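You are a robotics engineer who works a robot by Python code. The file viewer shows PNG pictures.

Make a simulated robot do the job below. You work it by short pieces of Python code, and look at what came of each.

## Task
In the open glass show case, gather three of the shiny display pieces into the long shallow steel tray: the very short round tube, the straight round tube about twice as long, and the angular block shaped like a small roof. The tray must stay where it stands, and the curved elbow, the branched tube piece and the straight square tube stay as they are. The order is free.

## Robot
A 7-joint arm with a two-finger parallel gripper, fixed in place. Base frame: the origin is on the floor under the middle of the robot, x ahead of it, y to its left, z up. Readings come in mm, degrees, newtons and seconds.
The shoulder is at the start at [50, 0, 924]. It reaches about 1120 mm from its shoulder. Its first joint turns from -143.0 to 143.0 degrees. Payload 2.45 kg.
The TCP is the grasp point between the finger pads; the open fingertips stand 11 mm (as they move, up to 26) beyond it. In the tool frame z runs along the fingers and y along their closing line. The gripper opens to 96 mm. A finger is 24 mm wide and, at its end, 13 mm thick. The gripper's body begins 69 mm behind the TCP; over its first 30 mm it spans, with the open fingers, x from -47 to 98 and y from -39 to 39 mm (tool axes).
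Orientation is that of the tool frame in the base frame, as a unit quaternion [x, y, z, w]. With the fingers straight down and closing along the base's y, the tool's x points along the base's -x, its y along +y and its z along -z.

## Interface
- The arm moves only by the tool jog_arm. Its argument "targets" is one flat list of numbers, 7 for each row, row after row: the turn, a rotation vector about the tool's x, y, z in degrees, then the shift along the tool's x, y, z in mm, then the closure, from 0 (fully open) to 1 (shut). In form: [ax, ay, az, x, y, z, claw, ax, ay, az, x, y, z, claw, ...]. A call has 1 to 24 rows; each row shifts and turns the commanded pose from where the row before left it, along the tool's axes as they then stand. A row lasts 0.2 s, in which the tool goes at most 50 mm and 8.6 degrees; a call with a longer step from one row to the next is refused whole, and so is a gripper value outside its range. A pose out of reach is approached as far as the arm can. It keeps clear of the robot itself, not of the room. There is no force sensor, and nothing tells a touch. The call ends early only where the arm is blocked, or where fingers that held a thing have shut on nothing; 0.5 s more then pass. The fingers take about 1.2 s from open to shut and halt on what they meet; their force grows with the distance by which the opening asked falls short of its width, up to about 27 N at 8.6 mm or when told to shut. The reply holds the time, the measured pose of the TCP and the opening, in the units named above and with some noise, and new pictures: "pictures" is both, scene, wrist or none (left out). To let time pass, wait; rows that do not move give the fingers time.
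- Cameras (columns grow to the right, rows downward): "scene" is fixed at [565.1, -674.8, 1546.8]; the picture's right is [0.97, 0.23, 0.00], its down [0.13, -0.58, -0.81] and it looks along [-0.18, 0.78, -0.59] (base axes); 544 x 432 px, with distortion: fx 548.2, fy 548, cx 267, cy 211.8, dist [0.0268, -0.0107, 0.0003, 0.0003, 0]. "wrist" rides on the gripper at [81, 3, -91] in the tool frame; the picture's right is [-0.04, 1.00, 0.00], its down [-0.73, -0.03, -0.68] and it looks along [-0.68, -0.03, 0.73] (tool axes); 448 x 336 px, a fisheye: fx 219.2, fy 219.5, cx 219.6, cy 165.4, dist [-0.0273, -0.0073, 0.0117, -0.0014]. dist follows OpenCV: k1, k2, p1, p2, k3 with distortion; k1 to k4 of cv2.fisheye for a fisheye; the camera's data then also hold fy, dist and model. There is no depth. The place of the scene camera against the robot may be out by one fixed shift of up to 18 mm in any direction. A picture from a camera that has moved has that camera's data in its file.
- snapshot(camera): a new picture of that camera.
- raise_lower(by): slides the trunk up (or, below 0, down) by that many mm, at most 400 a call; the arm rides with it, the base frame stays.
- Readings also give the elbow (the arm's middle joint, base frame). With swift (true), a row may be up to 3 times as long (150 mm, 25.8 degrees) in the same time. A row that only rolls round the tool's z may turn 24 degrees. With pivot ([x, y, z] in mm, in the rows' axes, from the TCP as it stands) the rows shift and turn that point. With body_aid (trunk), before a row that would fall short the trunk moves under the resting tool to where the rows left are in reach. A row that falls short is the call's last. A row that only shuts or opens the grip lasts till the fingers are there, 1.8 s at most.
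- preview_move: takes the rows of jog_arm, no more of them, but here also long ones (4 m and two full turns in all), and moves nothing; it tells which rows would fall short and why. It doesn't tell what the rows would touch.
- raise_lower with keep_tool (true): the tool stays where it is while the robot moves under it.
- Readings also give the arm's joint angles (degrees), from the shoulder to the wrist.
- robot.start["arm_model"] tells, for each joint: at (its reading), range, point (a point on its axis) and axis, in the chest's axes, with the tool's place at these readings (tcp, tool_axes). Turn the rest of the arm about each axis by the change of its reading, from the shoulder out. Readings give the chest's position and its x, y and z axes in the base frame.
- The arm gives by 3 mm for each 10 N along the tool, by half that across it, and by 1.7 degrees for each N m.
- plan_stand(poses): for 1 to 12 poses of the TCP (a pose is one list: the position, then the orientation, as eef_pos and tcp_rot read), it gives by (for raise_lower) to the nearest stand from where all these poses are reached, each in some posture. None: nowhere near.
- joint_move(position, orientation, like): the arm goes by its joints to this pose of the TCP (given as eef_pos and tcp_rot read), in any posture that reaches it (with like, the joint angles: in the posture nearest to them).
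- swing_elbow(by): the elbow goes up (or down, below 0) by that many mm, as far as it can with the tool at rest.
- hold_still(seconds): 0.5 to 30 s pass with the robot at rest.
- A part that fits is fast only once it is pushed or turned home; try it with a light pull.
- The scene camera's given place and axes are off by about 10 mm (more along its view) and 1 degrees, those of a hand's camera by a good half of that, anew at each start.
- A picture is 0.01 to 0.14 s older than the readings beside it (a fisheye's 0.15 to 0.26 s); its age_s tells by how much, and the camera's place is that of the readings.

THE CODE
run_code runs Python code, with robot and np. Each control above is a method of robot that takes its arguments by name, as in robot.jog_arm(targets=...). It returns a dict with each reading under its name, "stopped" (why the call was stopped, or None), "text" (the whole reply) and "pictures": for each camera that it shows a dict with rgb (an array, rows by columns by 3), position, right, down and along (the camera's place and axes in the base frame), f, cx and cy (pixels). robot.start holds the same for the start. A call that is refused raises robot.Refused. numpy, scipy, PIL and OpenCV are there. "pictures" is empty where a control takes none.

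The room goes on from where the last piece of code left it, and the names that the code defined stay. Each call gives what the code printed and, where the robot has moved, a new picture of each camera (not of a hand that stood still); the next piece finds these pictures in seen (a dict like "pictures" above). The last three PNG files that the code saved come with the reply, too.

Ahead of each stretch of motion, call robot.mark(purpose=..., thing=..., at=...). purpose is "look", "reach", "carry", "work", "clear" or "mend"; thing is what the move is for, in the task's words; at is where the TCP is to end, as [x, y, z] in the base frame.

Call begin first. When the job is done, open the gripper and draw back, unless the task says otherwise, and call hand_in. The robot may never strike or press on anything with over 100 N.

Request:
begin()

```text
The code runs in /workdir/runs/start0.
clock: 0.0
eef_pos: [428.2, 199.1, 1292.4]
tcp_rot: [0.001, 1.0, 0.0, 0.0]
width: 96.2
joint angles: [-27.6, 4.9, 0.0, 11.8, 0.1, 39.3, 27.6]
elbow: [226.6, 92.7, 1512.0]
trunk travel left (down, up): [-584.0, 56.0]
chest position: [-0.4, 0.9, 1008.8]
chest axes: [[1.0, -0.0004, 0.0], [0.0004, 1.0, -0.0003], [0.0, 0.0003, 1.0]]
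at 0 s; pictures: scene, wrist
```

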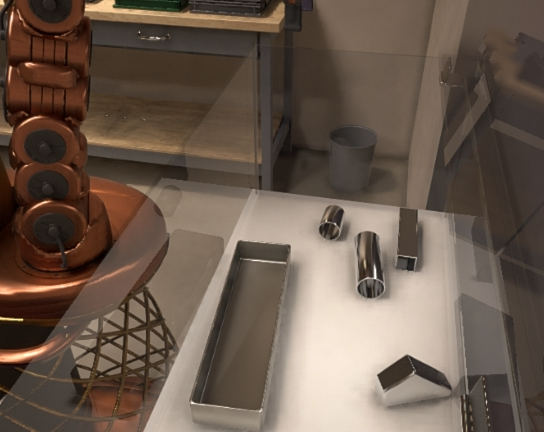

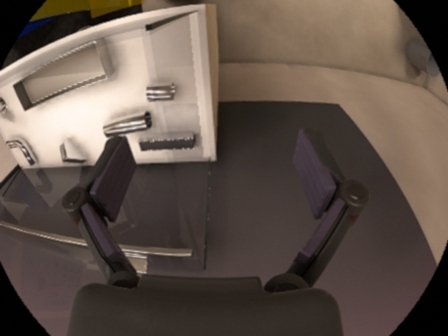

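```python
import numpy as np, cv2
from PIL import Image
s=robot.start
print({k:(v if k not in('pictures',) else None) for k,v in s.items()})
for c,p in s['pictures'].items():
    print(c,{k:v for k,v in p.items() if k!='rgb'})
def save(p,name,z=2.5,box=None):
    im=Image.fromarray(p['rgb'] if isinstance(p,dict) else p)
    if box: im=im.crop(box)
    im=im.resize((int(im.width*z),int(im.height*z)),Image.BICUBIC); im.save(name)
save(s['pictures']['scene'],'s.png',2.5); save(s['pictures']['wrist'],'w.png',3)
```

```text
{'stopped': None, 'text': 'clock: 0.0\neef_pos: [428.2, 199.1, 1292.4]\ntcp_rot: [0.001, 1.0, 0.0, 0.0]\nwidth: 96.2\njoint angles: [-27.6, 4.9, 0.0, 11.8, 0.1, 39.3, 27.6]\nelbow: [226.6, 92.7, 1512.0]\ntrunk travel left (down, up): [-584.0, 56.0]\nchest position: [-0.4, 0.9, 1008.8]\nchest axes: [[1.0, -0.0004, 0.0], [0.0004, 1.0, -0.0003], [0.0, 0.0003, 1.0]]', 'clock': 0.0, 'eef_pos': [428.2, 199.1, 1292.4], 'tcp_rot': [0.001, 1.0, 0.0, 0.0], 'width': 96.2, 'joint angles': [-27.6, 4.9, 0.0, 11.8, 0.1, 39.3, 27.6], 'elbow': [226.6, 92.7, 1512.0], 'trunk travel left (down, up)': [-584.0, 56.0], 'chest position': [-0.4, 0.9, 1008.8], 'chest axes': [[1.0, -0.0004, 0.0], [0.0004, 1.0, -0.0003], [0.0, 0.0003, 1.0]], 'pictures': None, 'arm_model': {'at': [-27.56, 4.88, -0.03, 11.83, 0.06, 39.34, 27.63], 'range': [[-141.0, 141.0], [-24.0, 37.0], [-36.0, 36.0], [-17.0, 37.0], [-164.0, 164.0], [-39.0, 39.0], [-172.0, 172.0]], 'point': [[50.0, -0.3, -84.9], [65.7, 7.8, 138.2], [96.9, 24.1, 273.1], [225.7, 91.5, 502.3], [280.2, 120.0, 535.1], [428.3, 197.4, 496.8], [428.3, 197.5, 436.8]], 'axis': [[0.0, 0.0003, -1.0], [-1.3881, 2.6595, 0.0009], [1.7155, 0.8956, -0.5051], [-1.8517, 3.5456, -0.0025], [0.782, 0.4087, 0.4706], [-1.39, 2.6585, 0.0007], [0.0008, 0.0007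, -1.0]], 'slides': [False, False, False, False, False, False, False], 'tcp': [428.4, 197.6, 285.2], 'tool_axes': [[-1.0, 0.0004, -0.0008], [0.0004, 1.0, 0.0007], [0.0008, 0.0007, -1.0]]}}
scene {'position': array([ 565.1, -674.8, 1546.8]), 'right': array([0.9743, 0.2252, 0.    ]), 'down': array([ 0.1336, -0.5779, -0.8051]), 'along': array([-0.1813,  0.7844, -0.5931]), 'f': 548.2, 'cx': 267.0, 'cy': 211.8, 'fy': 548.0, 'dist': array([ 0.0268, -0.0107,  0.0003,  0.0003,  0.    ]), 'model': 'radial', 'age_s': 0.12}
wrist {'position': array([ 346.2,  203. , 1385. ]), 'right': array([ 4.080e-02,  9.992e-01, -4.000e-04]), 'down': array([ 0.733 , -0.0297,  0.6795]), 'along': array([ 0.679 , -0.0279, -0.7336]), 'f': 219.2, 'cx': 219.6, 'cy': 165.4, 'fy': 219.5, 'dist': array([-0.0273, -0.0073,  0.0117, -0.0014]), 'model': 'fisheye', 'age_s': 0.183}
at 0 s; pictures: s.png, w.png
```

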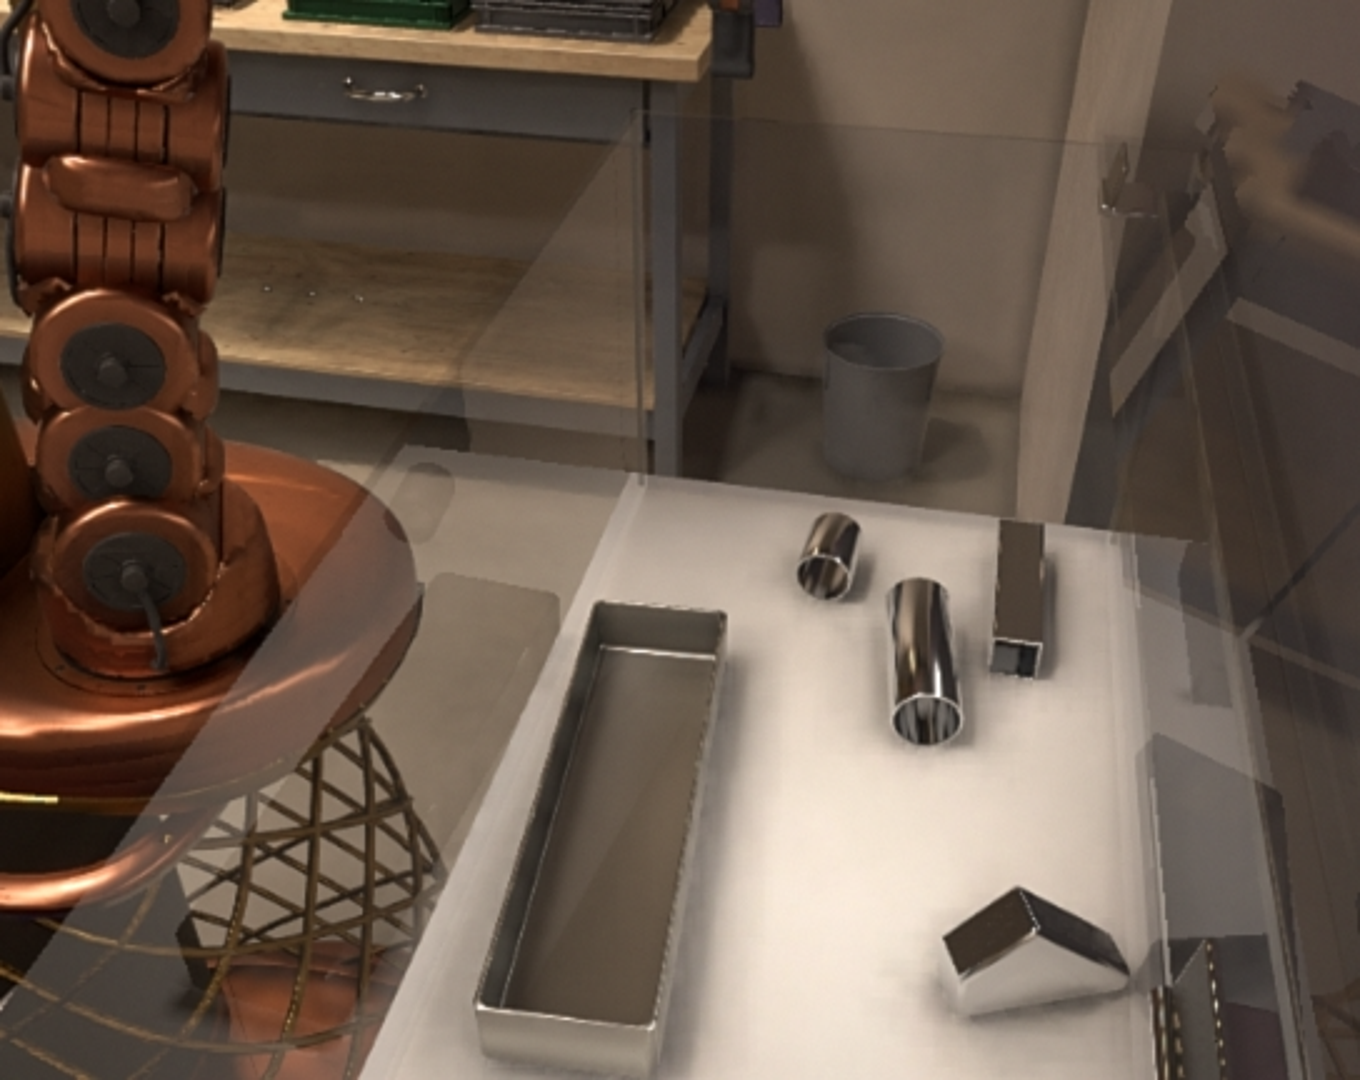

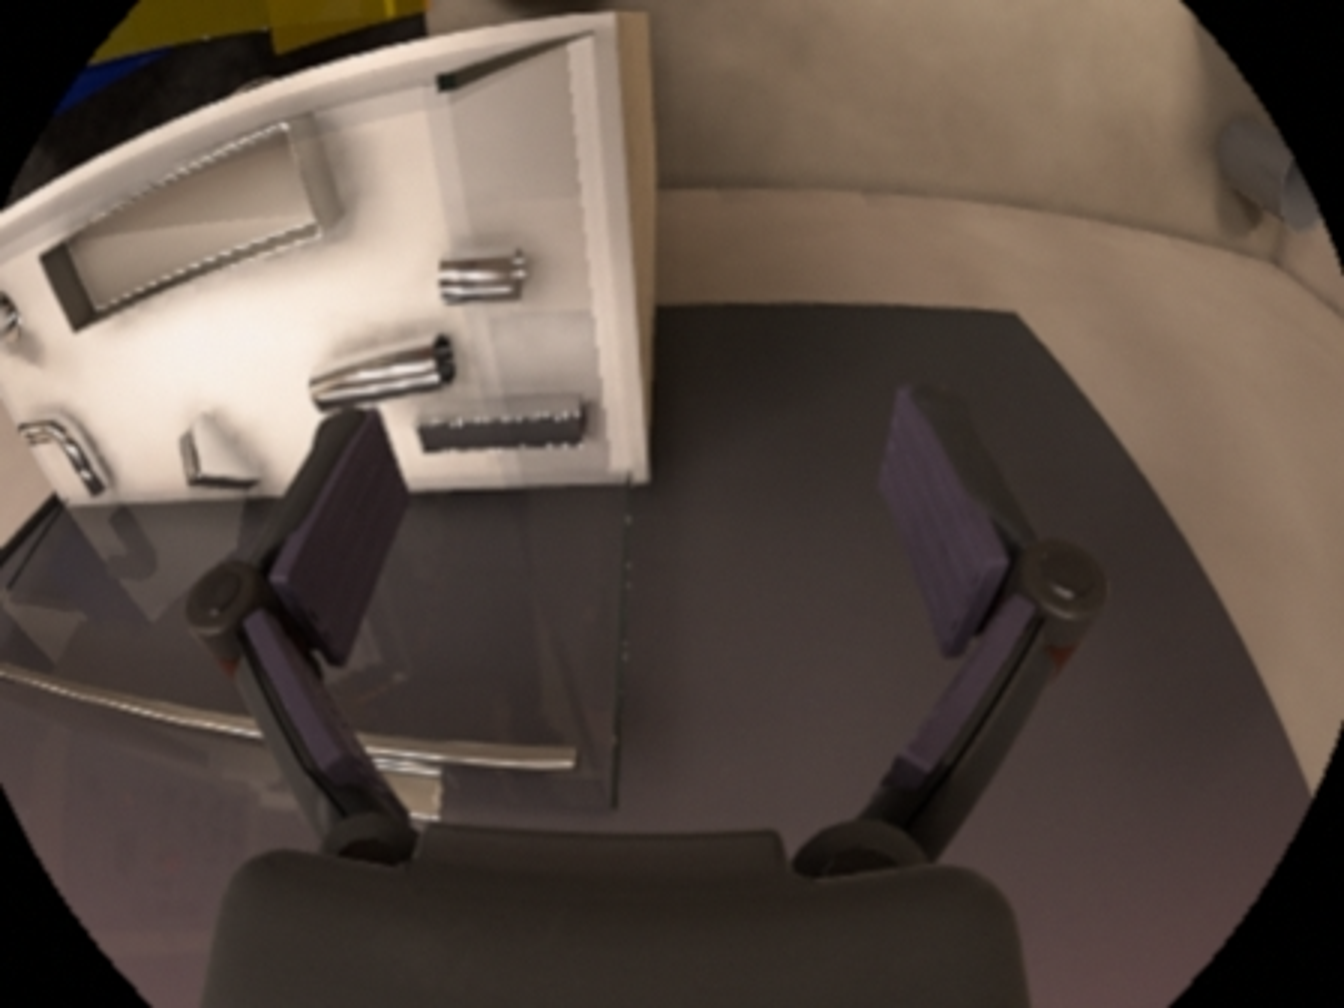

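```python
from scipy.spatial.transform import Rotation as Rot
from scipy.optimize import least_squares
def avg(cam,n=6):
    ps=[robot.snapshot(camera=cam)['pictures'][cam] for _ in range(n)]
    p=dict(ps[-1]); p['rgb']=np.mean([q['rgb'].astype(float) for q in ps],0).round().astype(np.uint8)
    for k in('position','right','down','along'): p[k]=np.mean([q[k] for q in ps],0)
    return p
def KD(p): return np.array([[p['f'],0,p['cx']],[0,p['fy'],p['cy']],[0,0,1.]]),np.array(p['dist'],float)
def RC(p): return np.array([p['right'],p['down'],p['along']]).T
def ray(p,uv):
    K,D=KD(p); a=np.array(uv,float).reshape(-1,1,2)
    n=(cv2.fisheye.undistortPoints(a,K,D) if p['model']=='fisheye' else cv2.undistortPoints(a,K,D)).reshape(-1,2)
    d=np.c_[n,np.ones(len(n))]@RC(p).T; d/=np.linalg.norm(d,axis=1)[:,None]
    return d[0] if np.ndim(uv)==1 else d
def proj(p,X):
    K,D=KD(p); Y=(np.array(X,float).reshape(-1,3)-p['position'])@RC(p)
    if p['model']=='fisheye':
        r=np.hypot(Y[:,0],Y[:,1]); th=np.arctan2(r,Y[:,2]); td=th*(1+D[0]*th**2+D[1]*th**4+D[2]*th**6+D[3]*th**8)
        uv=np.c_[K[0,0]*td*Y[:,0]/np.maximum(r,1e-9)+K[0,2],K[1,1]*td*Y[:,1]/np.maximum(r,1e-9)+K[1,2]]
    else: uv=cv2.projectPoints(Y.reshape(-1,1,3),np.zeros(3),np.zeros(3),K,D)[0].reshape(-1,2)
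    return uv[0] if np.ndim(X)==1 else uv
def onz(p,uv,z):
    d=ray(p,uv); return p['position']+d*((z-p['position'][2])/d[...,2])[...,None] if np.ndim(uv)>1 else p['position']+d*(z-p['position'][2])/d[2]
def tri(*obs):
    A=np.zeros((3,3));b=np.zeros(3);L=[]
    for p,uv in obs:
        d=ray(p,uv);M=np.eye(3)-np.outer(d,d);A+=M;b+=M@p['position'];L.append((M,p['position']))
    X=np.linalg.solve(A,b); return X.round(1),[round(float(np.linalg.norm(M@(X-o))),1) for M,o in L]
def crop(p,name,box,z,gam=1.0,step=10,pts=None,lines=None):
    a=p['rgb'].astype(float)/255; a=(a**gam*255).astype(np.uint8)
    x0,y0,x1,y1=box
    im=cv2.resize(a[y0:y1,x0:x1],None,fx=z,fy=z,interpolation=cv2.INTER_CUBIC)
    f=lambda u,v:(int(round((u-x0+.5)*z-.5)),int(round((v-y0+.5)*z-.5)))
    for u in range(-(-x0//step)*step,x1,step):
        X=f(u,0)[0]; cv2.line(im,(X,0),(X,8),(0,255,0),1); cv2.putText(im,str(u),(X-10,20),0,0.36,(0,255,0),1)
        for v in range(-(-y0//step)*step,y1,step): cv2.circle(im,f(u,v),1,(0,200,0),-1)
    for v in range(-(-y0//step)*step,y1,step):
        Y=f(0,v)[1]; cv2.line(im,(0,Y),(8,Y),(0,255,0),1); cv2.putText(im,str(v),(10,Y+4),0,0.36,(0,255,0),1)
    if pts is not None:
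        for q in np.array(pts).reshape(-1,2): cv2.circle(im,f(*q),2,(255,0,0),-1)
    if lines is not None:
        for l in lines:
            uv=proj(p,np.array(l)); cv2.polylines(im,[np.array([f(*q) for q in uv],np.int32)],False,(0,160,255),1,cv2.LINE_AA)
    Image.fromarray(im).save(name)
S0=avg('scene'); W0=avg('wrist')
print(W0['position'],robot.snapshot(camera='scene').get('clock'))
crop(W0,'a.png',(0,0,230,180),6)
crop(S0,'b.png',(280,180,480,432),5)
crop(S0,'c.png',(130,170,330,432),5)
```

```text
[ 346.2  203.  1385. ] None
at 0 s; pictures: a.png, b.png, c.png
```

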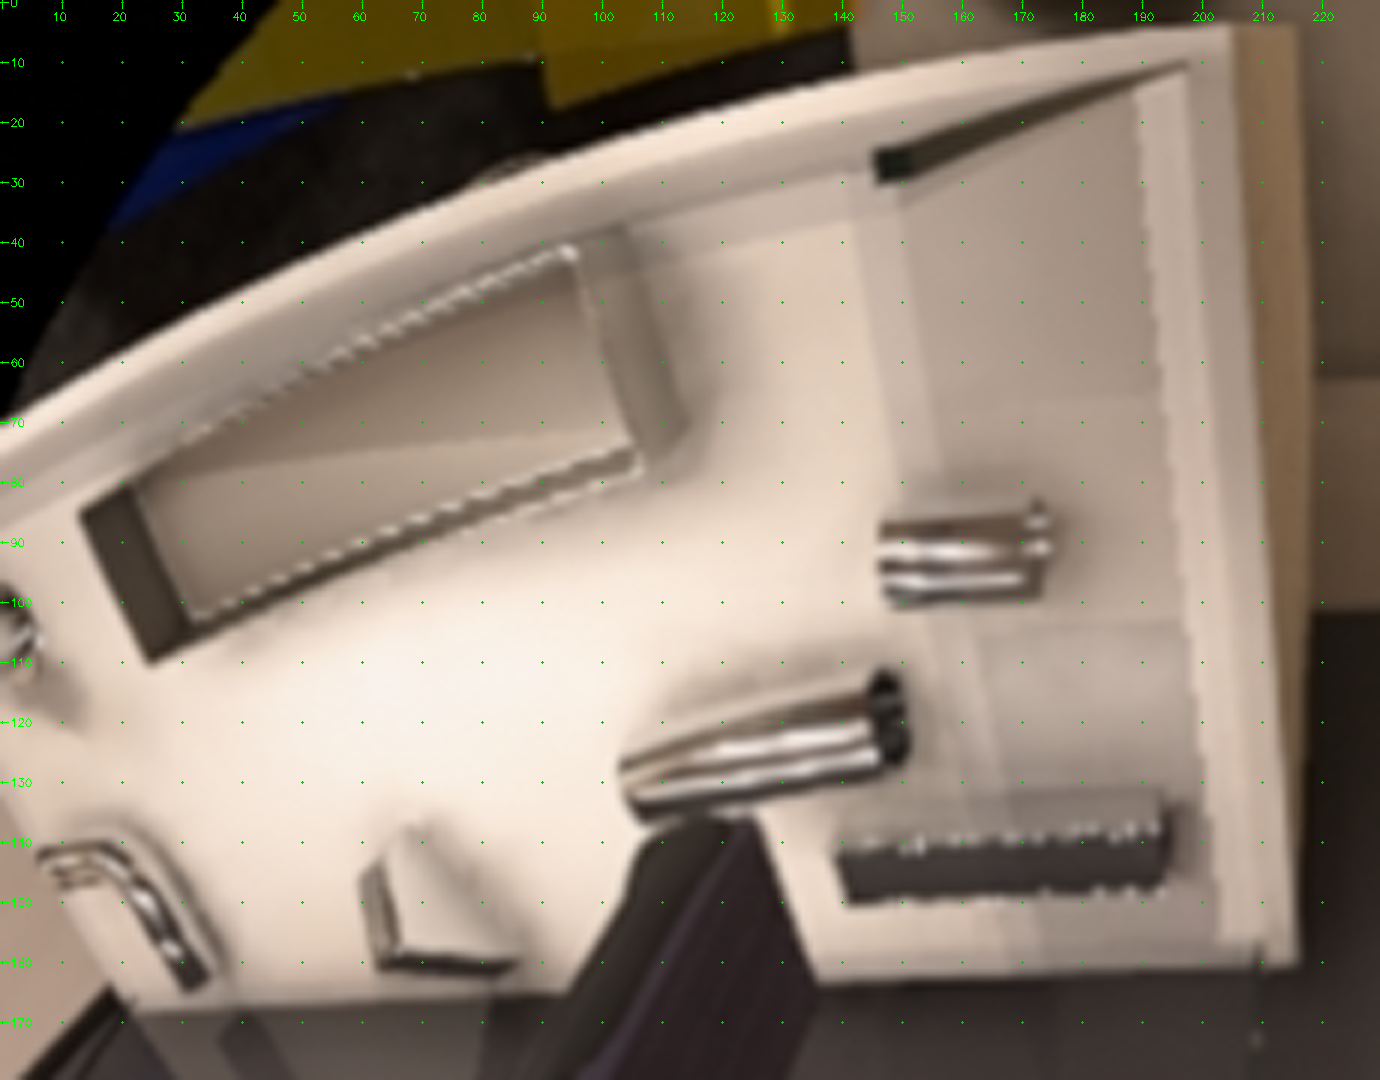

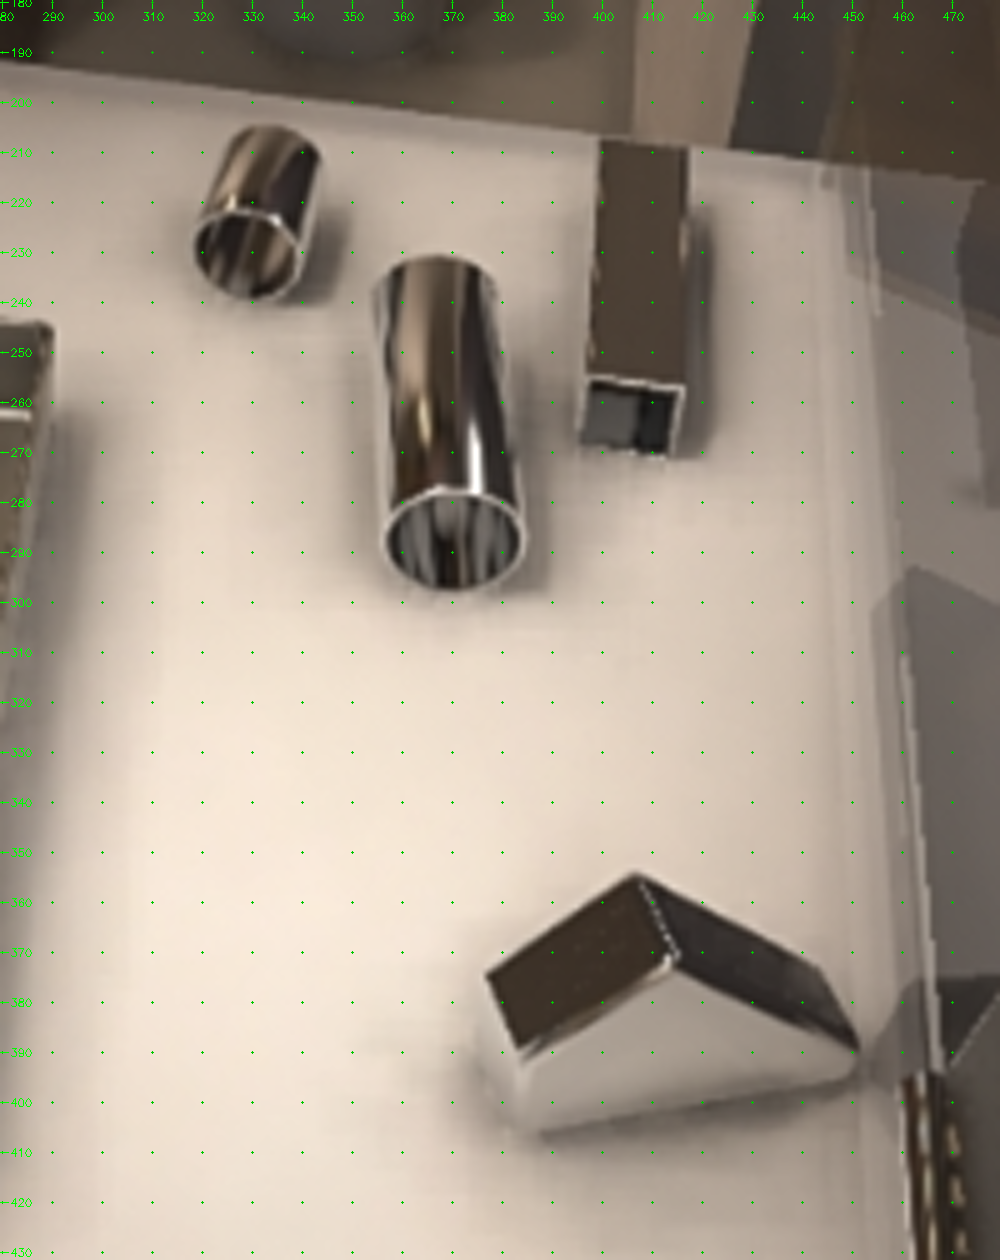

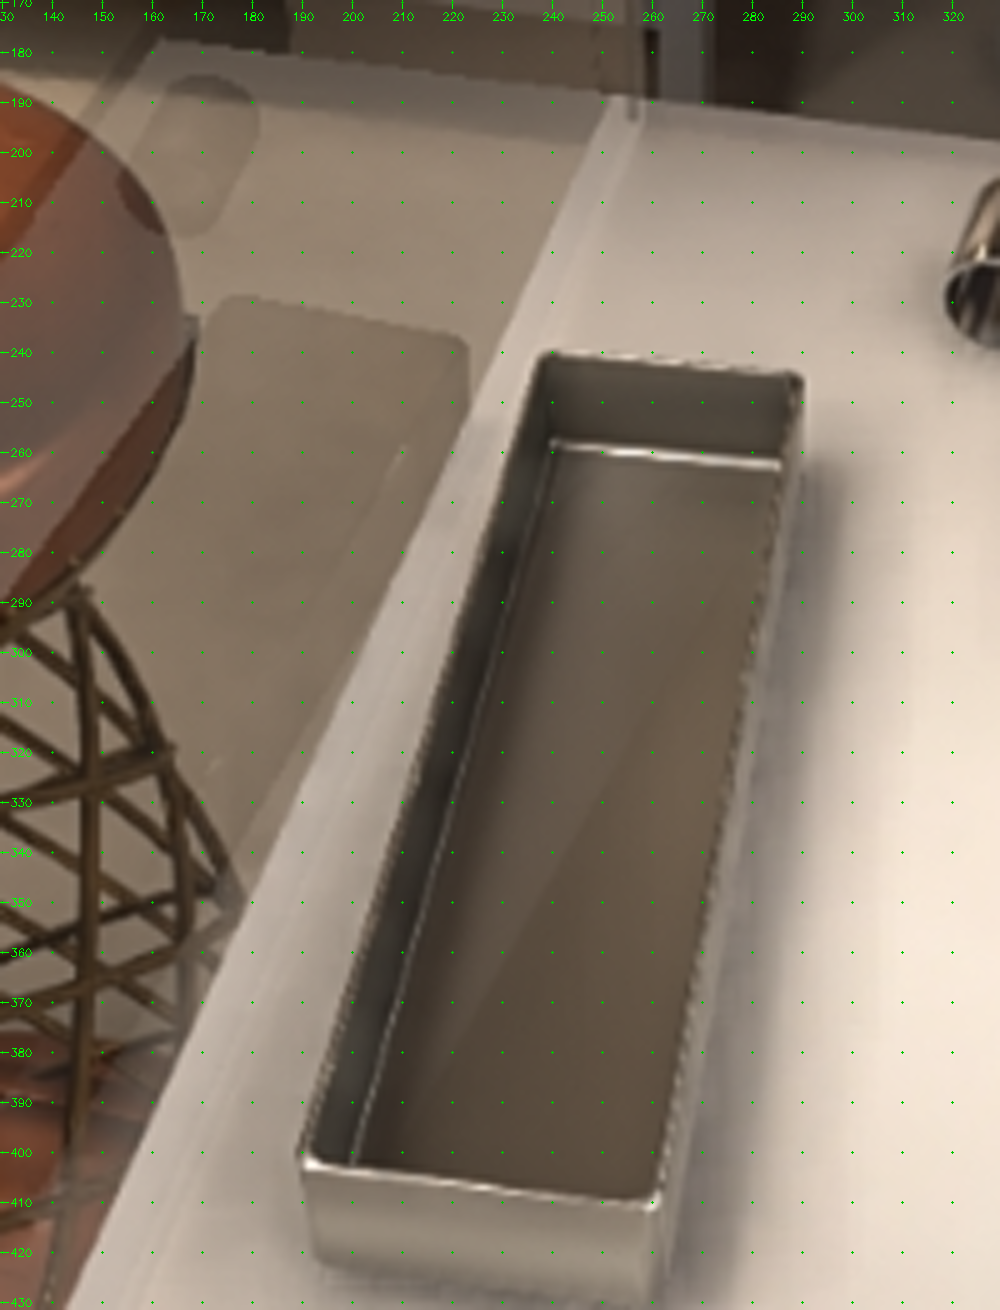

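```python
F={'tray nl':((238,240),(95,41)),'tray fl':((290,244.5),(106.5,78)),'tray nr':((189.5,401.5),(13,85)),'tray fr':((261,411),(24.5,110.5)),
'floor nl':((252,188.5),(205,4)),'floor fl':((453,213),(216,160.5)),'post top':((254.5,44),(148,27)),'post bot':((256,193.5),(197,10.5)),
'sq1':((397,255),(139,141.5)),'sq2':((416.5,257),(140.5,150.5)),'sq3':((399.5,207.5),(193,138)),'sq4':((417.5,209),(194,148)),
'ridge a':((407,354),(66.5,158)),'ridge b':((414,371),(62.5,161.5)),'roof eave':((443,373),(86,160)),'eave n':((377,374.5),(62.5,142.5)),
'long end':((370.3,287.3),(105,130)),'short end':((329,230.3),(148,92))}
for k,(a,b) in F.items(): print(k,tri((S0,a),(W0,b)))
crop(S0,'a.png',(220,0,544,260),4,gam=0.6,step=20)
crop(W0,'b.png',(0,130,240,300),5,gam=0.55)
crop(S0,'c.png',(0,20,300,432),3,gam=0.7,step=20)
```

```text
tray nl (array([373.1, -33.4, 999.3]), [3.0, 3.0])
tray fl (array([ 455. ,  -26.3, 1000.3]), [3.0, 3.0])
tray nr (array([ 398. , -327.8, 1001.4]), [3.5, 3.5])
tray fr (array([ 479.2, -321.4, 1001.9]), [2.6, 2.6])
floor nl (array([341.8, 175.7, 955.2]), [3.0, 3.0])
floor fl (array([715.3, 177.1, 960.9]), [4.5, 4.5])
post top (array([ 354.4,  157.2, 1244.8]), [1.9, 1.9])
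post bot (array([353.8, 160.3, 955.7]), [3.1, 3.1])
sq1 (array([620.9,   1.8, 990.3]), [5.8, 5.8])
sq2 (array([ 6.482e+02, -5.000e-01,  9.926e+02]), [3.9, 3.9])
sq3 (array([619.9, 131.1, 990.1]), [5.6, 5.6])
sq4 (array([648.8, 130.6, 991.3]), [4.2, 4.2])
ridge a (array([ 634.9, -218.4, 1021.3]), [3.8, 3.8])
ridge b (array([ 644.4, -241.3, 1021.9]), [4.9, 4.9])
roof eave (array([ 685.2, -197.6,  974.2]), [3.6, 3.6])
eave n (array([ 603.4, -234.7,  993.3]), [3.2, 3.2])
long end (array([584.2, -79.8, 988.4]), [3.3, 3.3])
short end (array([507.1,  48.9, 980.4]), [3.2, 3.2])
at 0 s; pictures: a.png, b.png, c.png
```

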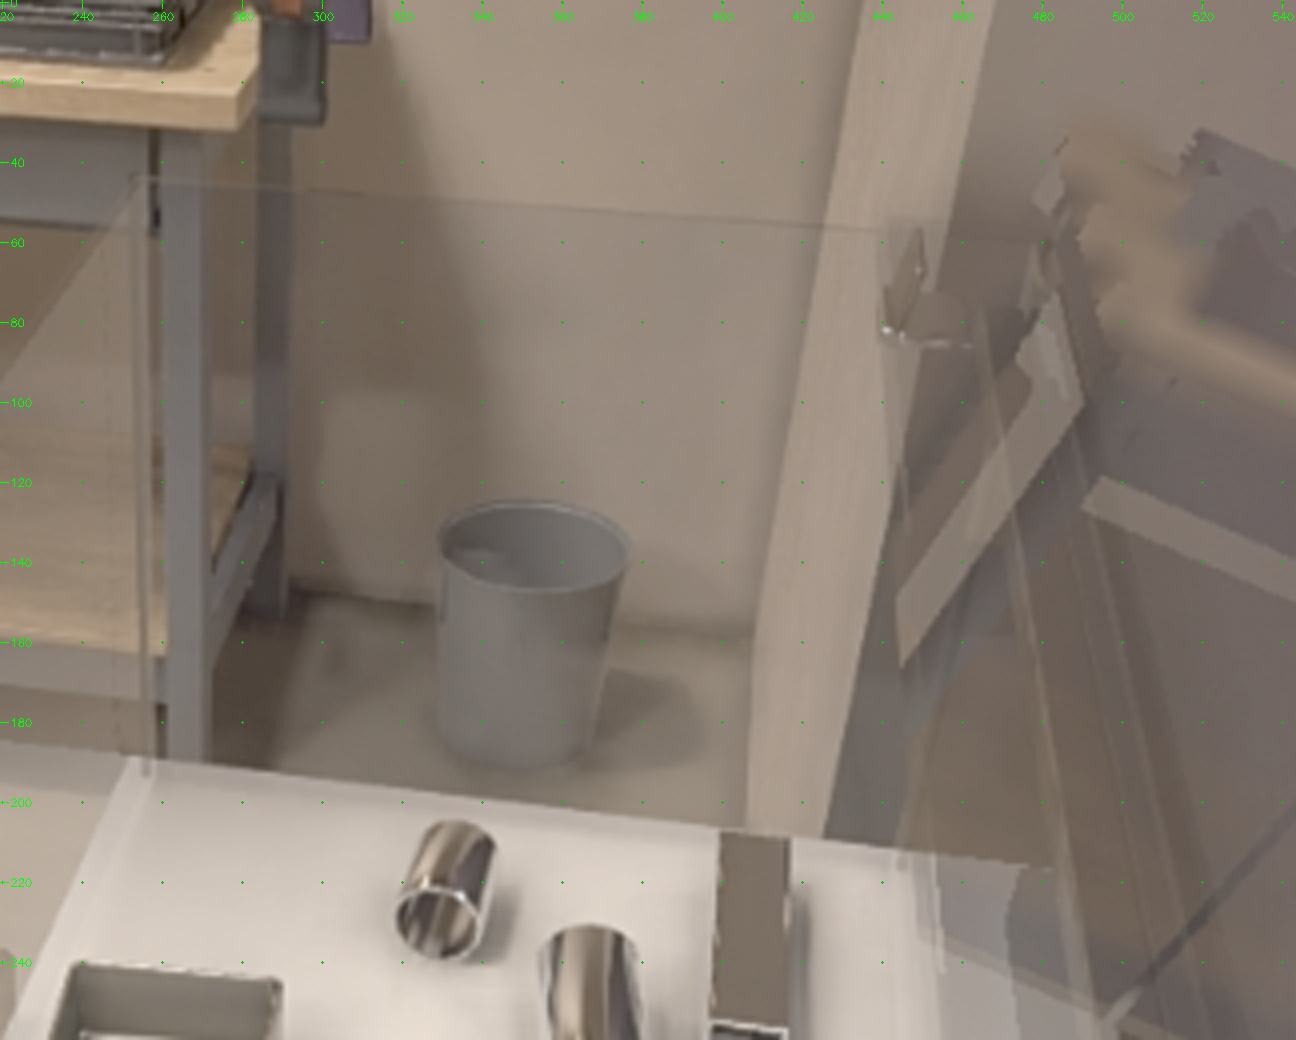

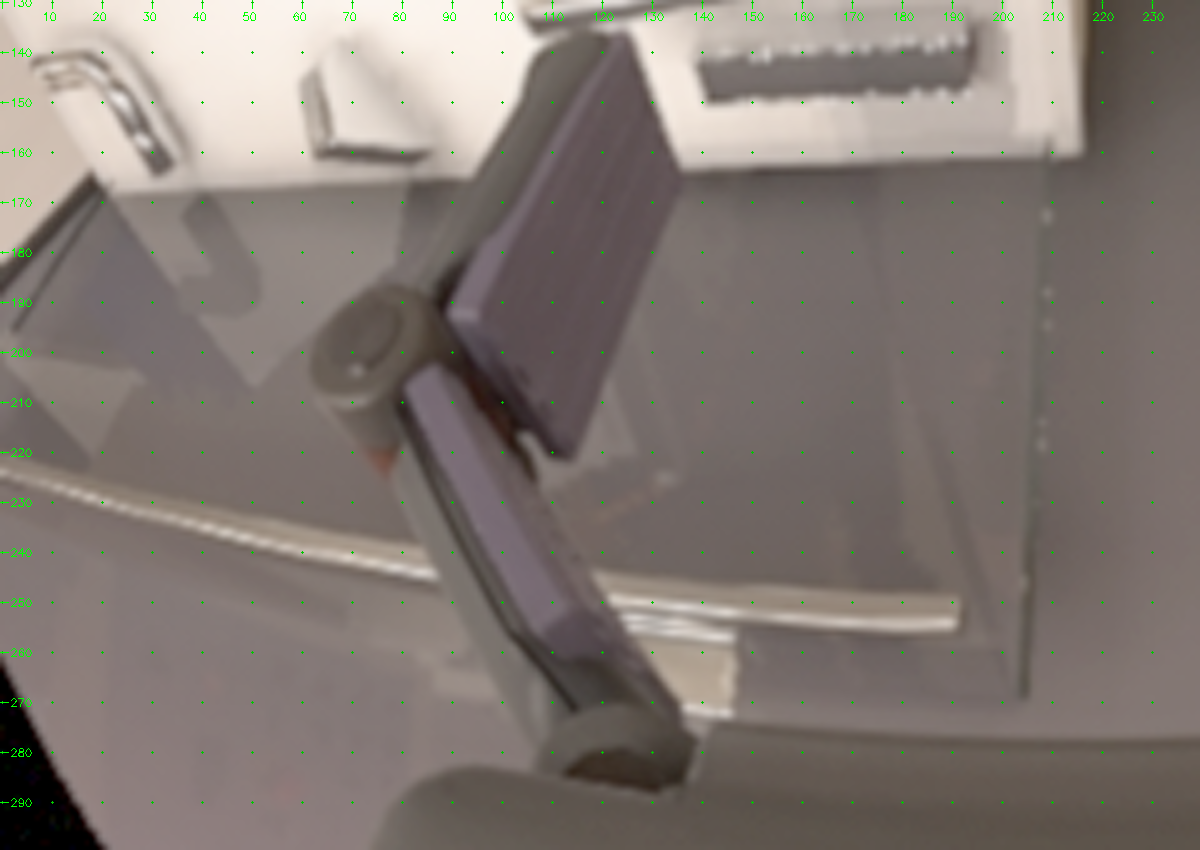

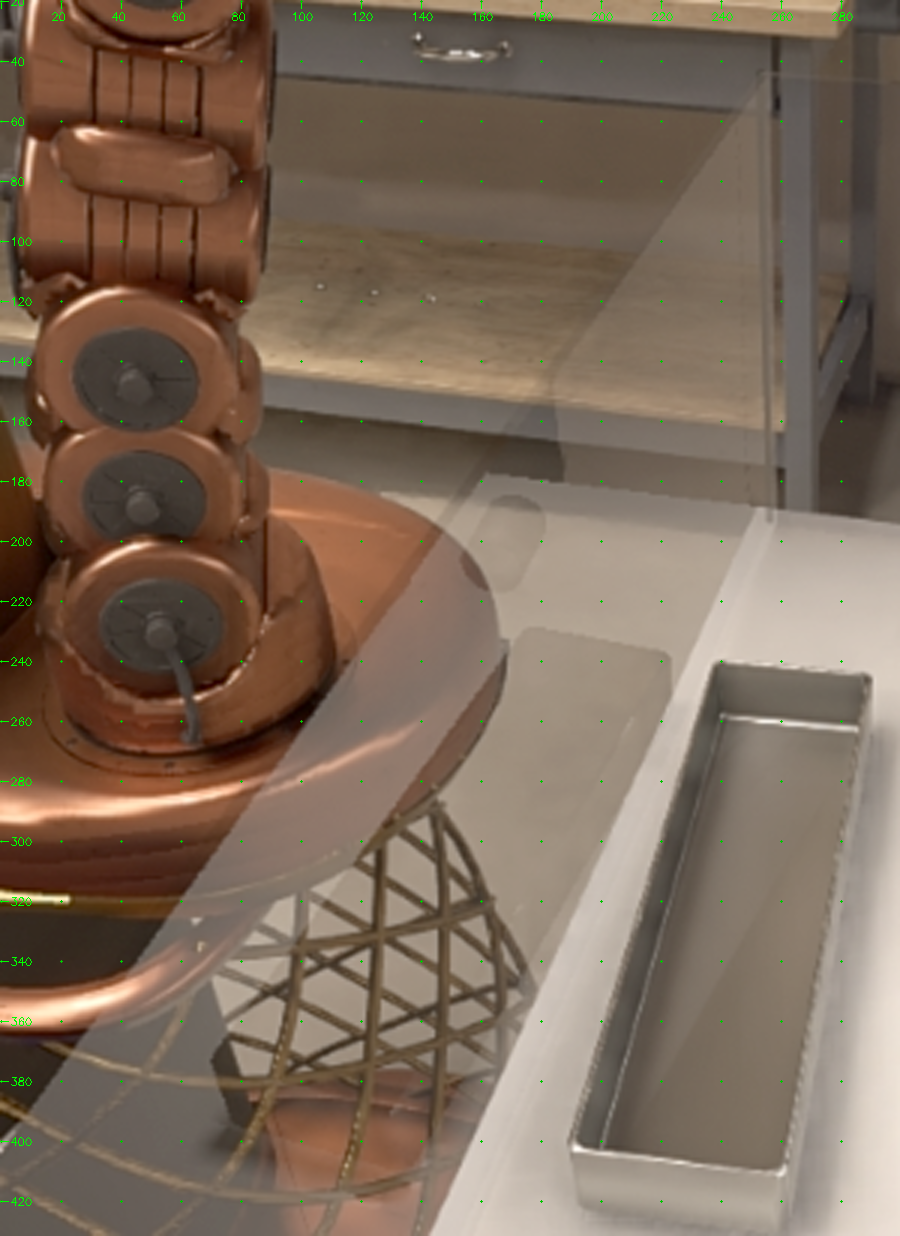

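```python
S0=avg('scene',16); W0=avg('wrist',16)
def clahe(p,cl=4,g=4):
    q=dict(p); lab=cv2.cvtColor(p['rgb'],cv2.COLOR_RGB2LAB); lab[...,0]=cv2.createCLAHE(cl,(g,g)).apply(lab[...,0]); q['rgb']=cv2.cvtColor(lab,cv2.COLOR_LAB2RGB); return q
crop(clahe(S0,5,6),'a.png',(380,0,544,220),6,step=20)
crop(clahe(S0,5,6),'b.png',(380,212,544,432),6,step=20)
crop(clahe(W0,6,6),'c.png',(0,120,260,336),5,step=20)
def onax(p,uv,i,v):
    d=ray(p,uv); return (p['position']+d*(v-p['position'][i])/d[i]).round(1)
for uv in [(204,269),(191,249),(191,256),(146,257),(146,273),(0,222),(209,160),(18,165)]:
    print(uv,onax(W0,uv,2,1245),onax(W0,uv,0,703))
print(tri((S0,(449,57)),(W0,(146,273))),tri((S0,(484,59)),(W0,(204,269))))
for uv in [(440,83),(449,57),(463,394),(483,376),(467,432),(463,76),(500,260)]:
    print(uv,onax(S0,uv,2,1245),onax(S0,uv,0,703))
```

```text
(204, 269) [ 731.   158.9 1245. ] [ 703.   162.1 1255.2]
(191, 249) [ 642.5  148.5 1245. ] [ 703.   137.3 1216.4]
(191, 256) [ 669.5  144.4 1245. ] [ 703.   138.3 1230.5]
(146, 257) [ 684.8   62.6 1245. ] [ 703.    55.  1237.5]
(146, 273) [ 777.5   30.3 1245. ] [ 703.    60.2 1269.2]
(0, 222) [ 651.1 -375.3 1245. ] [ 703.  -473.8 1221.2]
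(209, 160) [ 469.2  188.9 1245. ] [703.  162.1 978.7]
(18, 165) [ 464.5  -63.5 1245. ] [ 703.  -600.7  962.8]
(array([ 643.8,   81. , 1281.8]), [6.6, 6.6]) (array([ 700. ,  161.1, 1251.9]), [4.3, 4.3])
(440, 83) [ 635.    64.1 1245. ] [703.  783.9 951. ]
(449, 57) [ 649.9  165.8 1245. ] [ 703.   692.2 1056. ]
(463, 394) [ 638.5 -438.2 1245. ] [ 703.  -230.4  979.9]
(483, 376) [ 652.  -420.9 1245. ] [ 703.  -272.1 1068.1]
(467, 432) [ 639.3 -465.  1245. ] [ 703.  -284.9  985.9]
(463, 76) [ 666.4   95.7 1245. ] [ 703.   374.2 1135.9]
(500, 260) [ 675.4 -297.7 1245. ] [ 703.  -203.1 1169.3]
at 0 s; pictures: a.png, b.png, c.png
```

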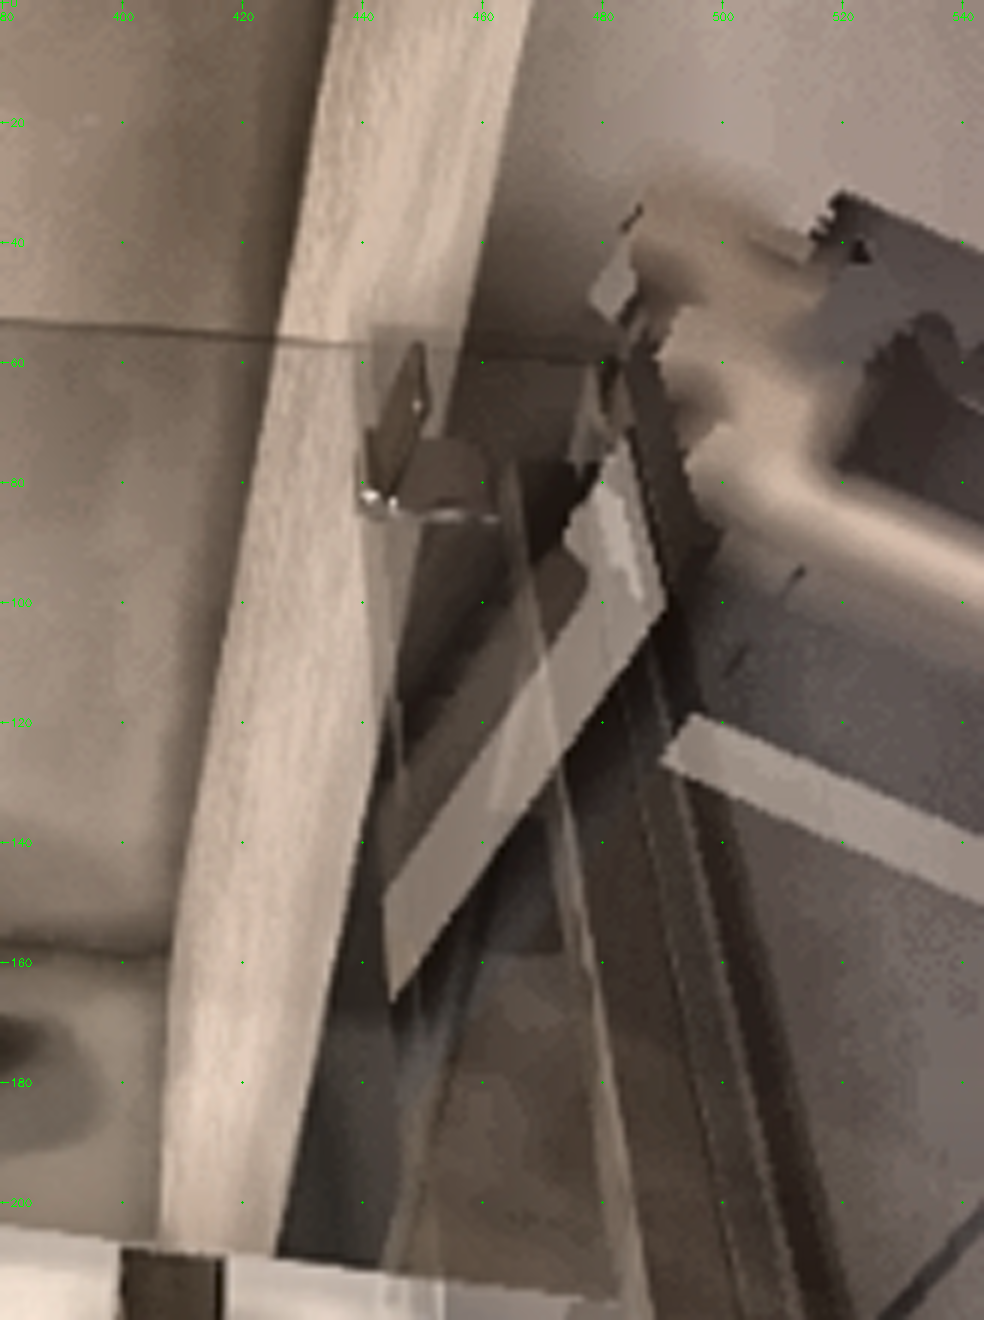

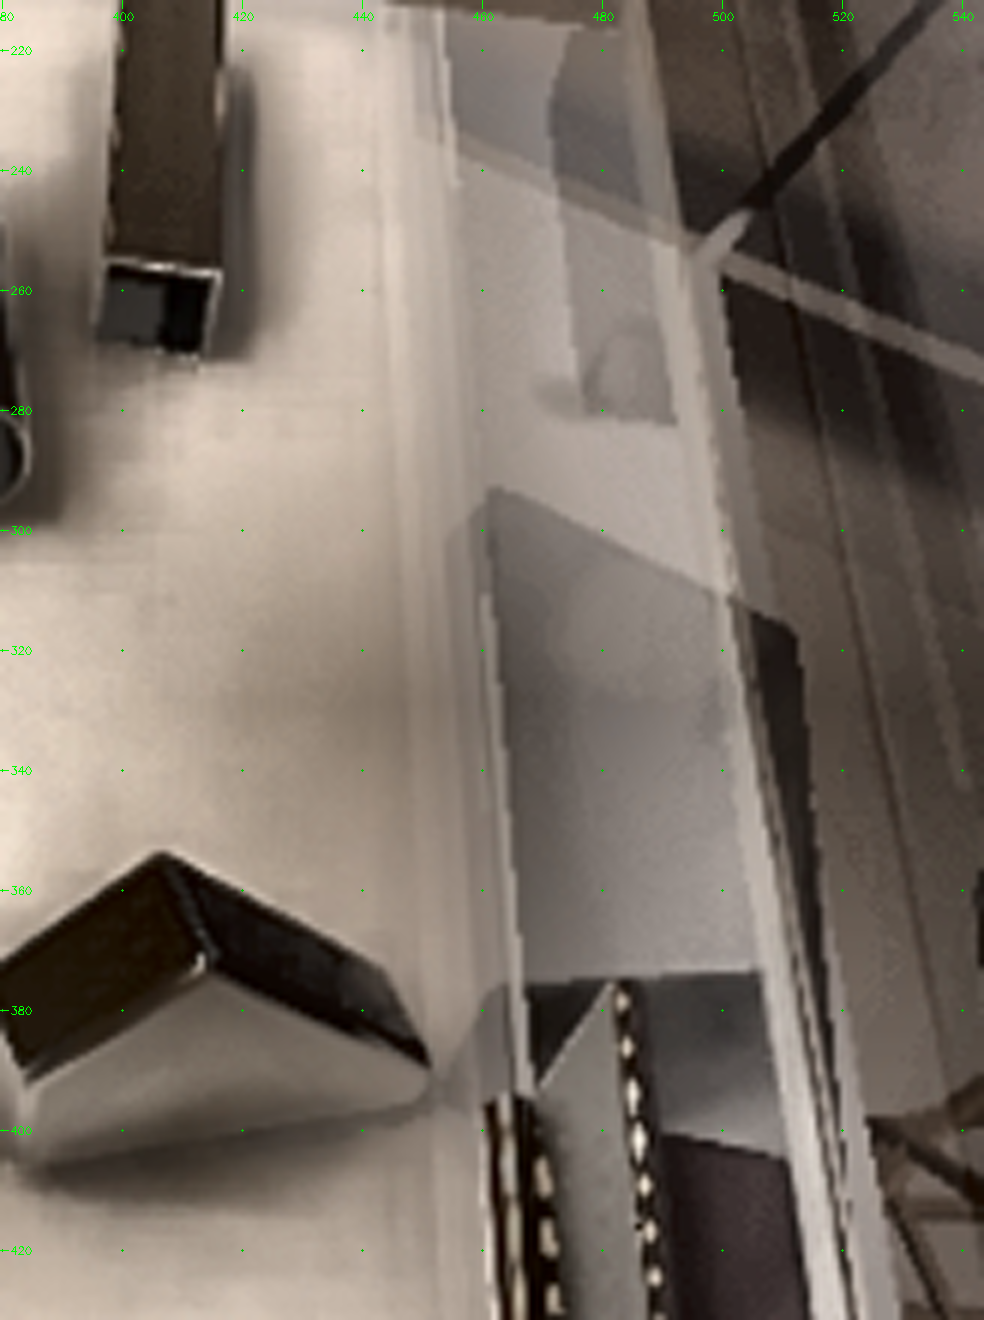

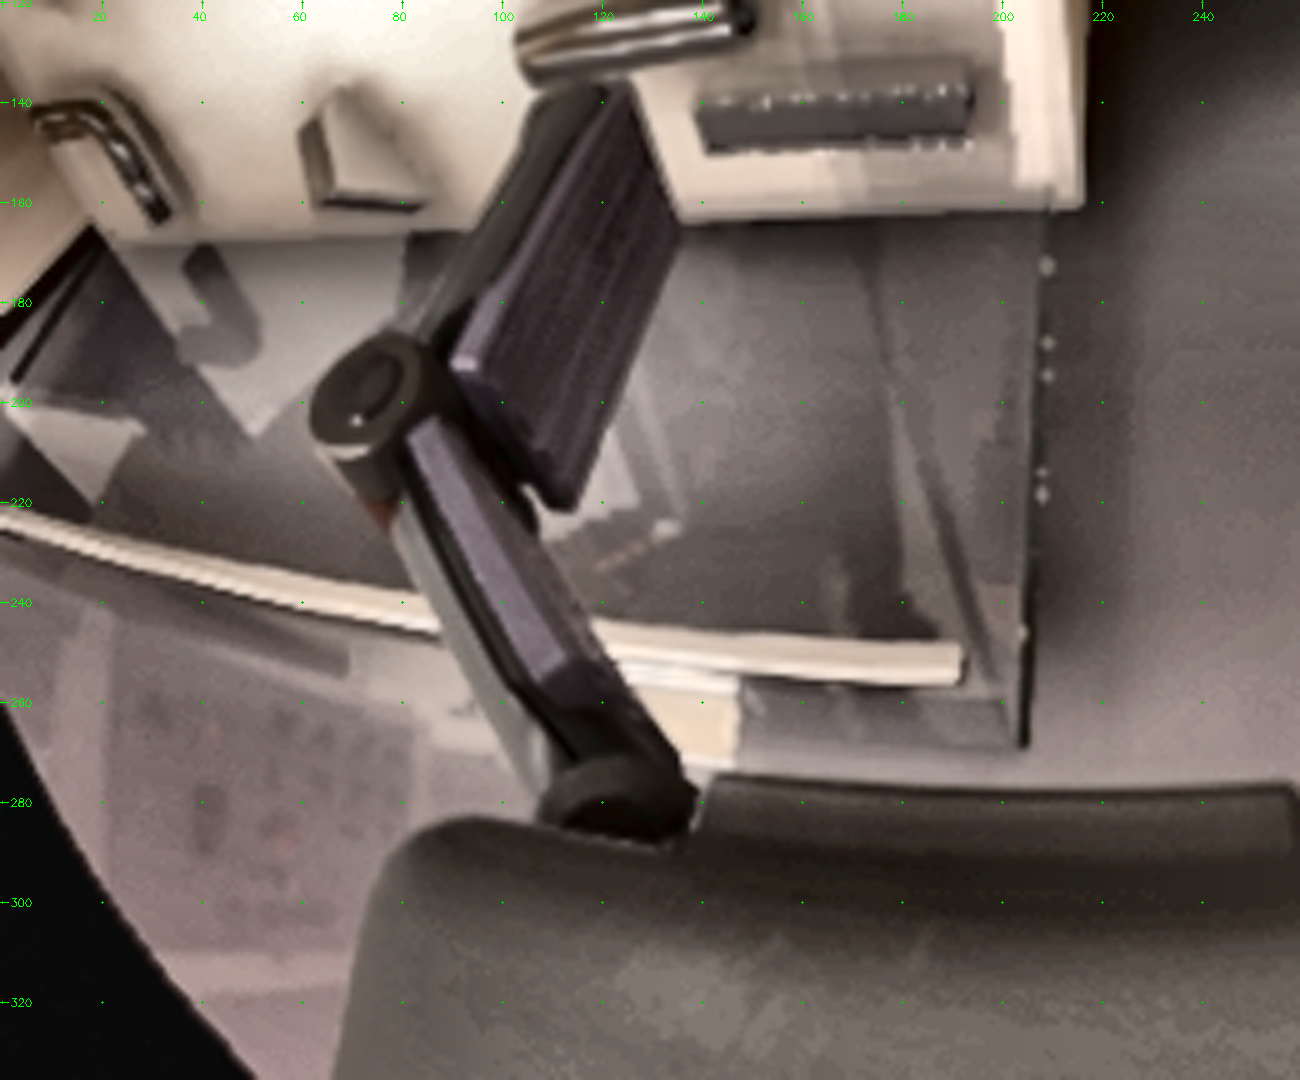

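```python
def Rz(a): return Rot.from_euler('z',a,degrees=True).as_matrix()
def Ry(a): return Rot.from_euler('y',a,degrees=True).as_matrix()
def Rx(a): return Rot.from_euler('x',a,degrees=True).as_matrix()
LL=69.7
def fk(q,cz=1008.8):
    R=Rz(-q[0]); p=np.array([49.6,0.6,cz]); P=[]; A=[]
    ez=np.array([0,0,1.])
    for Rj,ax,n in((Ry(q[1]),1,3),(Rx(q[2]),0,2),(Ry(q[3]),1,4)):
        for i in range(n): P.append(p);A.append(R[:,ax]); R=R@Rj; p=p+R@ez*LL
    P.append(p);A.append(R[:,2]); R=R@Rz(q[4]); p=p+R@ez*62
    Rj=Ry(q[5])
    for l in(LL,LL,60): P.append(p);A.append(R[:,1]); R=R@Rj; p=p+R@ez*l
    P.append(p);A.append(R[:,2]); R=R@Rz(q[6]); p=p+R@ez*152.5; P.append(p);A.append(R[:,2])
    return p,R,np.array(P),np.array(A)
q0=np.array(s['arm_model']['at']); p,R,P,A=fk(q0); print(p.round(1),R.round(3),P.round(0),sep='\n')
RG=np.array(s['arm_model']['range'])
def ik(pos,Rt,qi,cz=1008.8):
    qi=np.clip(qi,RG[:,0]+.01,RG[:,1]-.01)
    def f(q):
        p,R,_,_=fk(q,cz); return np.r_[p-pos,Rot.from_matrix(Rt.T@R).as_rotvec()*300,0.01*(q-qi)*[1,3,2,4,1,3,1],0.03*q[2]]
    r=least_squares(f,qi,bounds=(RG[:,0],RG[:,1])); return r.x,np.linalg.norm(r.fun[:6])
R0=np.diag([-1.,1,-1])
def ori(head,lx=0,ly=0):
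    # head: heading of tool x in the base; lx, ly: lean of the tool's top toward +x, +y
    return Ry(lx)@Rx(-ly)@Rz(head-180)@R0
for cz in(1008.8,1060):
  for n,pos,Rt in[('hover',[500,50,1290],ori(270)),('short',[505,82,976],ori(270)),('long',[575,-20,978],ori(280,-10)),('roof',[640,-228,985],ori(204,-15)),('t1',[417,-68,980],ori(275)),('t1 lean',[417,-68,980],ori(275,10)),('t2',[425,-165,980],ori(275,0)),('t2 lean',[425,-165,980],ori(275,10)),('t3',[434,-278,985],ori(275,0)),('t3 lean',[434,-278,985],ori(275,10))]:
    qq=q0.copy(); qq[6]=-60
    q,e=ik(np.array(pos,float),Rt,qq,cz); P=fk(q,cz)[2]
    print(n,q.round(1),round(e,1),P[8:14][:,[0,2]].round(0).tolist())
for uv,z in[((370.3,287.3),978),((366.5,239.5),978),((329,230.3),976),((333.5,212.5),976)]: print(onz(S0,uv,z).round(1))
```

```text
[ 428.1  198.7 1292.9]
[[-1.  0.  0.]
 [ 0.  1.  0.]
 [-0.  0. -1.]]
[[5.000e+01 1.000e+00 1.009e+03]
 [5.500e+01 3.000e+00 1.078e+03]
 [6.500e+01 9.000e+00 1.147e+03]
 [8.100e+01 1.700e+01 1.214e+03]
 [9.700e+01 2.500e+01 1.282e+03]
 [1.120e+02 3.300e+01 1.349e+03]
 [1.400e+02 4.800e+01 1.412e+03]
 [1.780e+02 6.800e+01 1.466e+03]
 [2.250e+02 9.300e+01 1.511e+03]
 [2.800e+02 1.210e+02 1.544e+03]
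 [3.280e+02 1.470e+02 1.573e+03]
 [3.890e+02 1.780e+02 1.559e+03]
 [4.280e+02 1.990e+02 1.505e+03]
 [4.280e+02 1.990e+02 1.445e+03]
 [4.280e+02 1.990e+02 1.293e+03]]
hover [ -6.3   6.    0.   11.   -0.   39.  -83.7] 6.5 [[267.0, 1504.0], [328.0, 1536.0], [383.0, 1565.0], [451.0, 1552.0], [495.0, 1498.0], [496.0, 1438.0]]
short [-12.    7.5   2.4  26.   -5.6  17.8 -76.6] 0.0 [[342.0, 1390.0], [396.0, 1348.0], [445.0, 1311.0], [484.0, 1255.0], [505.0, 1189.0], [505.0, 1129.0]]
long [ -1.5   8.4   5.   25.1 -12.1  14.9 -95.6] 0.0 [[357.0, 1381.0], [414.0, 1340.0], [464.0, 1304.0], [509.0, 1251.0], [538.0, 1187.0], [549.0, 1128.0]]
roof [ 19.1  12.9   4.3  18.7  -0.3  17.5 -49.1] 0.0 [[388.0, 1348.0], [447.0, 1320.0], [500.0, 1295.0], [549.0, 1250.0], [585.0, 1190.0], [601.0, 1132.0]]
t1 [  8.4   3.1   5.4  31.2 -14.8  15.5 -94.9] 0.0 [[267.0, 1410.0], [317.0, 1362.0], [362.0, 1319.0], [398.0, 1260.0], [417.0, 1193.0], [417.0, 1133.0]]
t1 lean [  6.4   5.4   5.   28.4 -12.7  20.2 -96.1] 0.0 [[304.0, 1401.0], [358.0, 1357.0], [406.0, 1318.0], [442.0, 1258.0], [454.0, 1189.0], [443.0, 1130.0]]
t2 [  19.9    4.8    7.1   29.1  -17.9   16.8 -106.9] 0.0 [[268.0, 1401.0], [321.0, 1357.0], [368.0, 1317.0], [405.0, 1259.0], [425.0, 1193.0], [425.0, 1133.0]]
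t2 lean [  16.8    6.9    6.1   26.3  -16.6   21.4 -106.6] 0.0 [[307.0, 1393.0], [363.0, 1352.0], [412.0, 1316.0], [449.0, 1258.0], [462.0, 1189.0], [451.0, 1130.0]]
t3 [  29.     7.7    8.4   24.9  -18.4   19.3 -120.8] 0.0 [[273.0, 1387.0], [327.0, 1350.0], [374.0, 1318.0], [413.0, 1263.0], [434.0, 1198.0], [434.0, 1138.0]]
t3 lean [  25.8    9.6    7.    22.2  -18.5   23.8 -119.3] 0.0 [[314.0, 1377.0], [370.0, 1345.0], [419.0, 1316.0], [457.0, 1262.0], [471.0, 1194.0], [460.0, 1135.0]]
hover [-11.4   5.3   2.8  14.4  -5.6  35.6 -81.8] 0.0 [[270.0, 1544.0], [336.0, 1564.0], [395.0, 1582.0], [460.0, 1559.0], [500.0, 1503.0], [500.0, 1443.0]]
short [-11.7   9.    2.4  27.2  -6.2  14.8 -76. ] 0.0 [[365.0, 1410.0], [412.0, 1361.0], [454.0, 1316.0], [488.0, 1256.0], [505.0, 1189.0], [505.0, 1129.0]]
long [ -1.1   9.8   5.1  26.3 -13.9  12.  -94.1] 0.0 [[379.0, 1401.0], [429.0, 1353.0], [473.0, 1310.0], [512.0, 1252.0], [538.0, 1187.0], [549.0, 1128.0]]
roof [ 19.6  14.1   4.1  19.9   0.6  14.9 -50.2] 0.0 [[402.0, 1371.0], [457.0, 1334.0], [506.0, 1302.0], [552.0, 1251.0], [585.0, 1190.0], [601.0, 1132.0]]
t1 [  9.1   4.9   5.3  32.5 -17.5  12.1 -92.6] 0.0 [[296.0, 1431.0], [337.0, 1374.0], [374.0, 1324.0], [402.0, 1261.0], [417.0, 1193.0], [417.0, 1133.0]]
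t1 lean [  6.9   7.    4.9  29.7 -14.1  17.  -94.8] 0.0 [[331.0, 1422.0], [376.0, 1369.0], [417.0, 1322.0], [445.0, 1258.0], [454.0, 1189.0], [443.0, 1130.0]]
t2 [  20.7    6.5    7.    30.3  -20.4   13.5 -104.7] 0.0 [[293.0, 1422.0], [338.0, 1369.0], [378.0, 1322.0], [409.0, 1260.0], [425.0, 1193.0], [425.0, 1133.0]]
t2 lean [  17.5    8.4    6.    27.5  -17.9   18.3 -105.1] 0.0 [[330.0, 1413.0], [378.0, 1364.0], [422.0, 1320.0], [452.0, 1258.0], [462.0, 1189.0], [451.0, 1130.0]]
t3 [  29.9    9.1    8.4   26.1  -20.    16.4 -119.4] 0.0 [[291.0, 1409.0], [339.0, 1363.0], [382.0, 1323.0], [416.0, 1264.0], [434.0, 1198.0], [434.0, 1138.0]]
t3 lean [  26.6   10.9    6.9   23.4  -19.3   20.9 -118. ] 0.0 [[331.0, 1399.0], [381.0, 1358.0], [427.0, 1321.0], [460.0, 1262.0], [471.0, 1194.0], [460.0, 1135.0]]
[581.5 -70.9 978. ]
[567.   39.7 978. ]
[503.8  52.5 976. ]
[504.6 104.3 976. ]
at 0 s; pictures: none, as the robot has not moved
```

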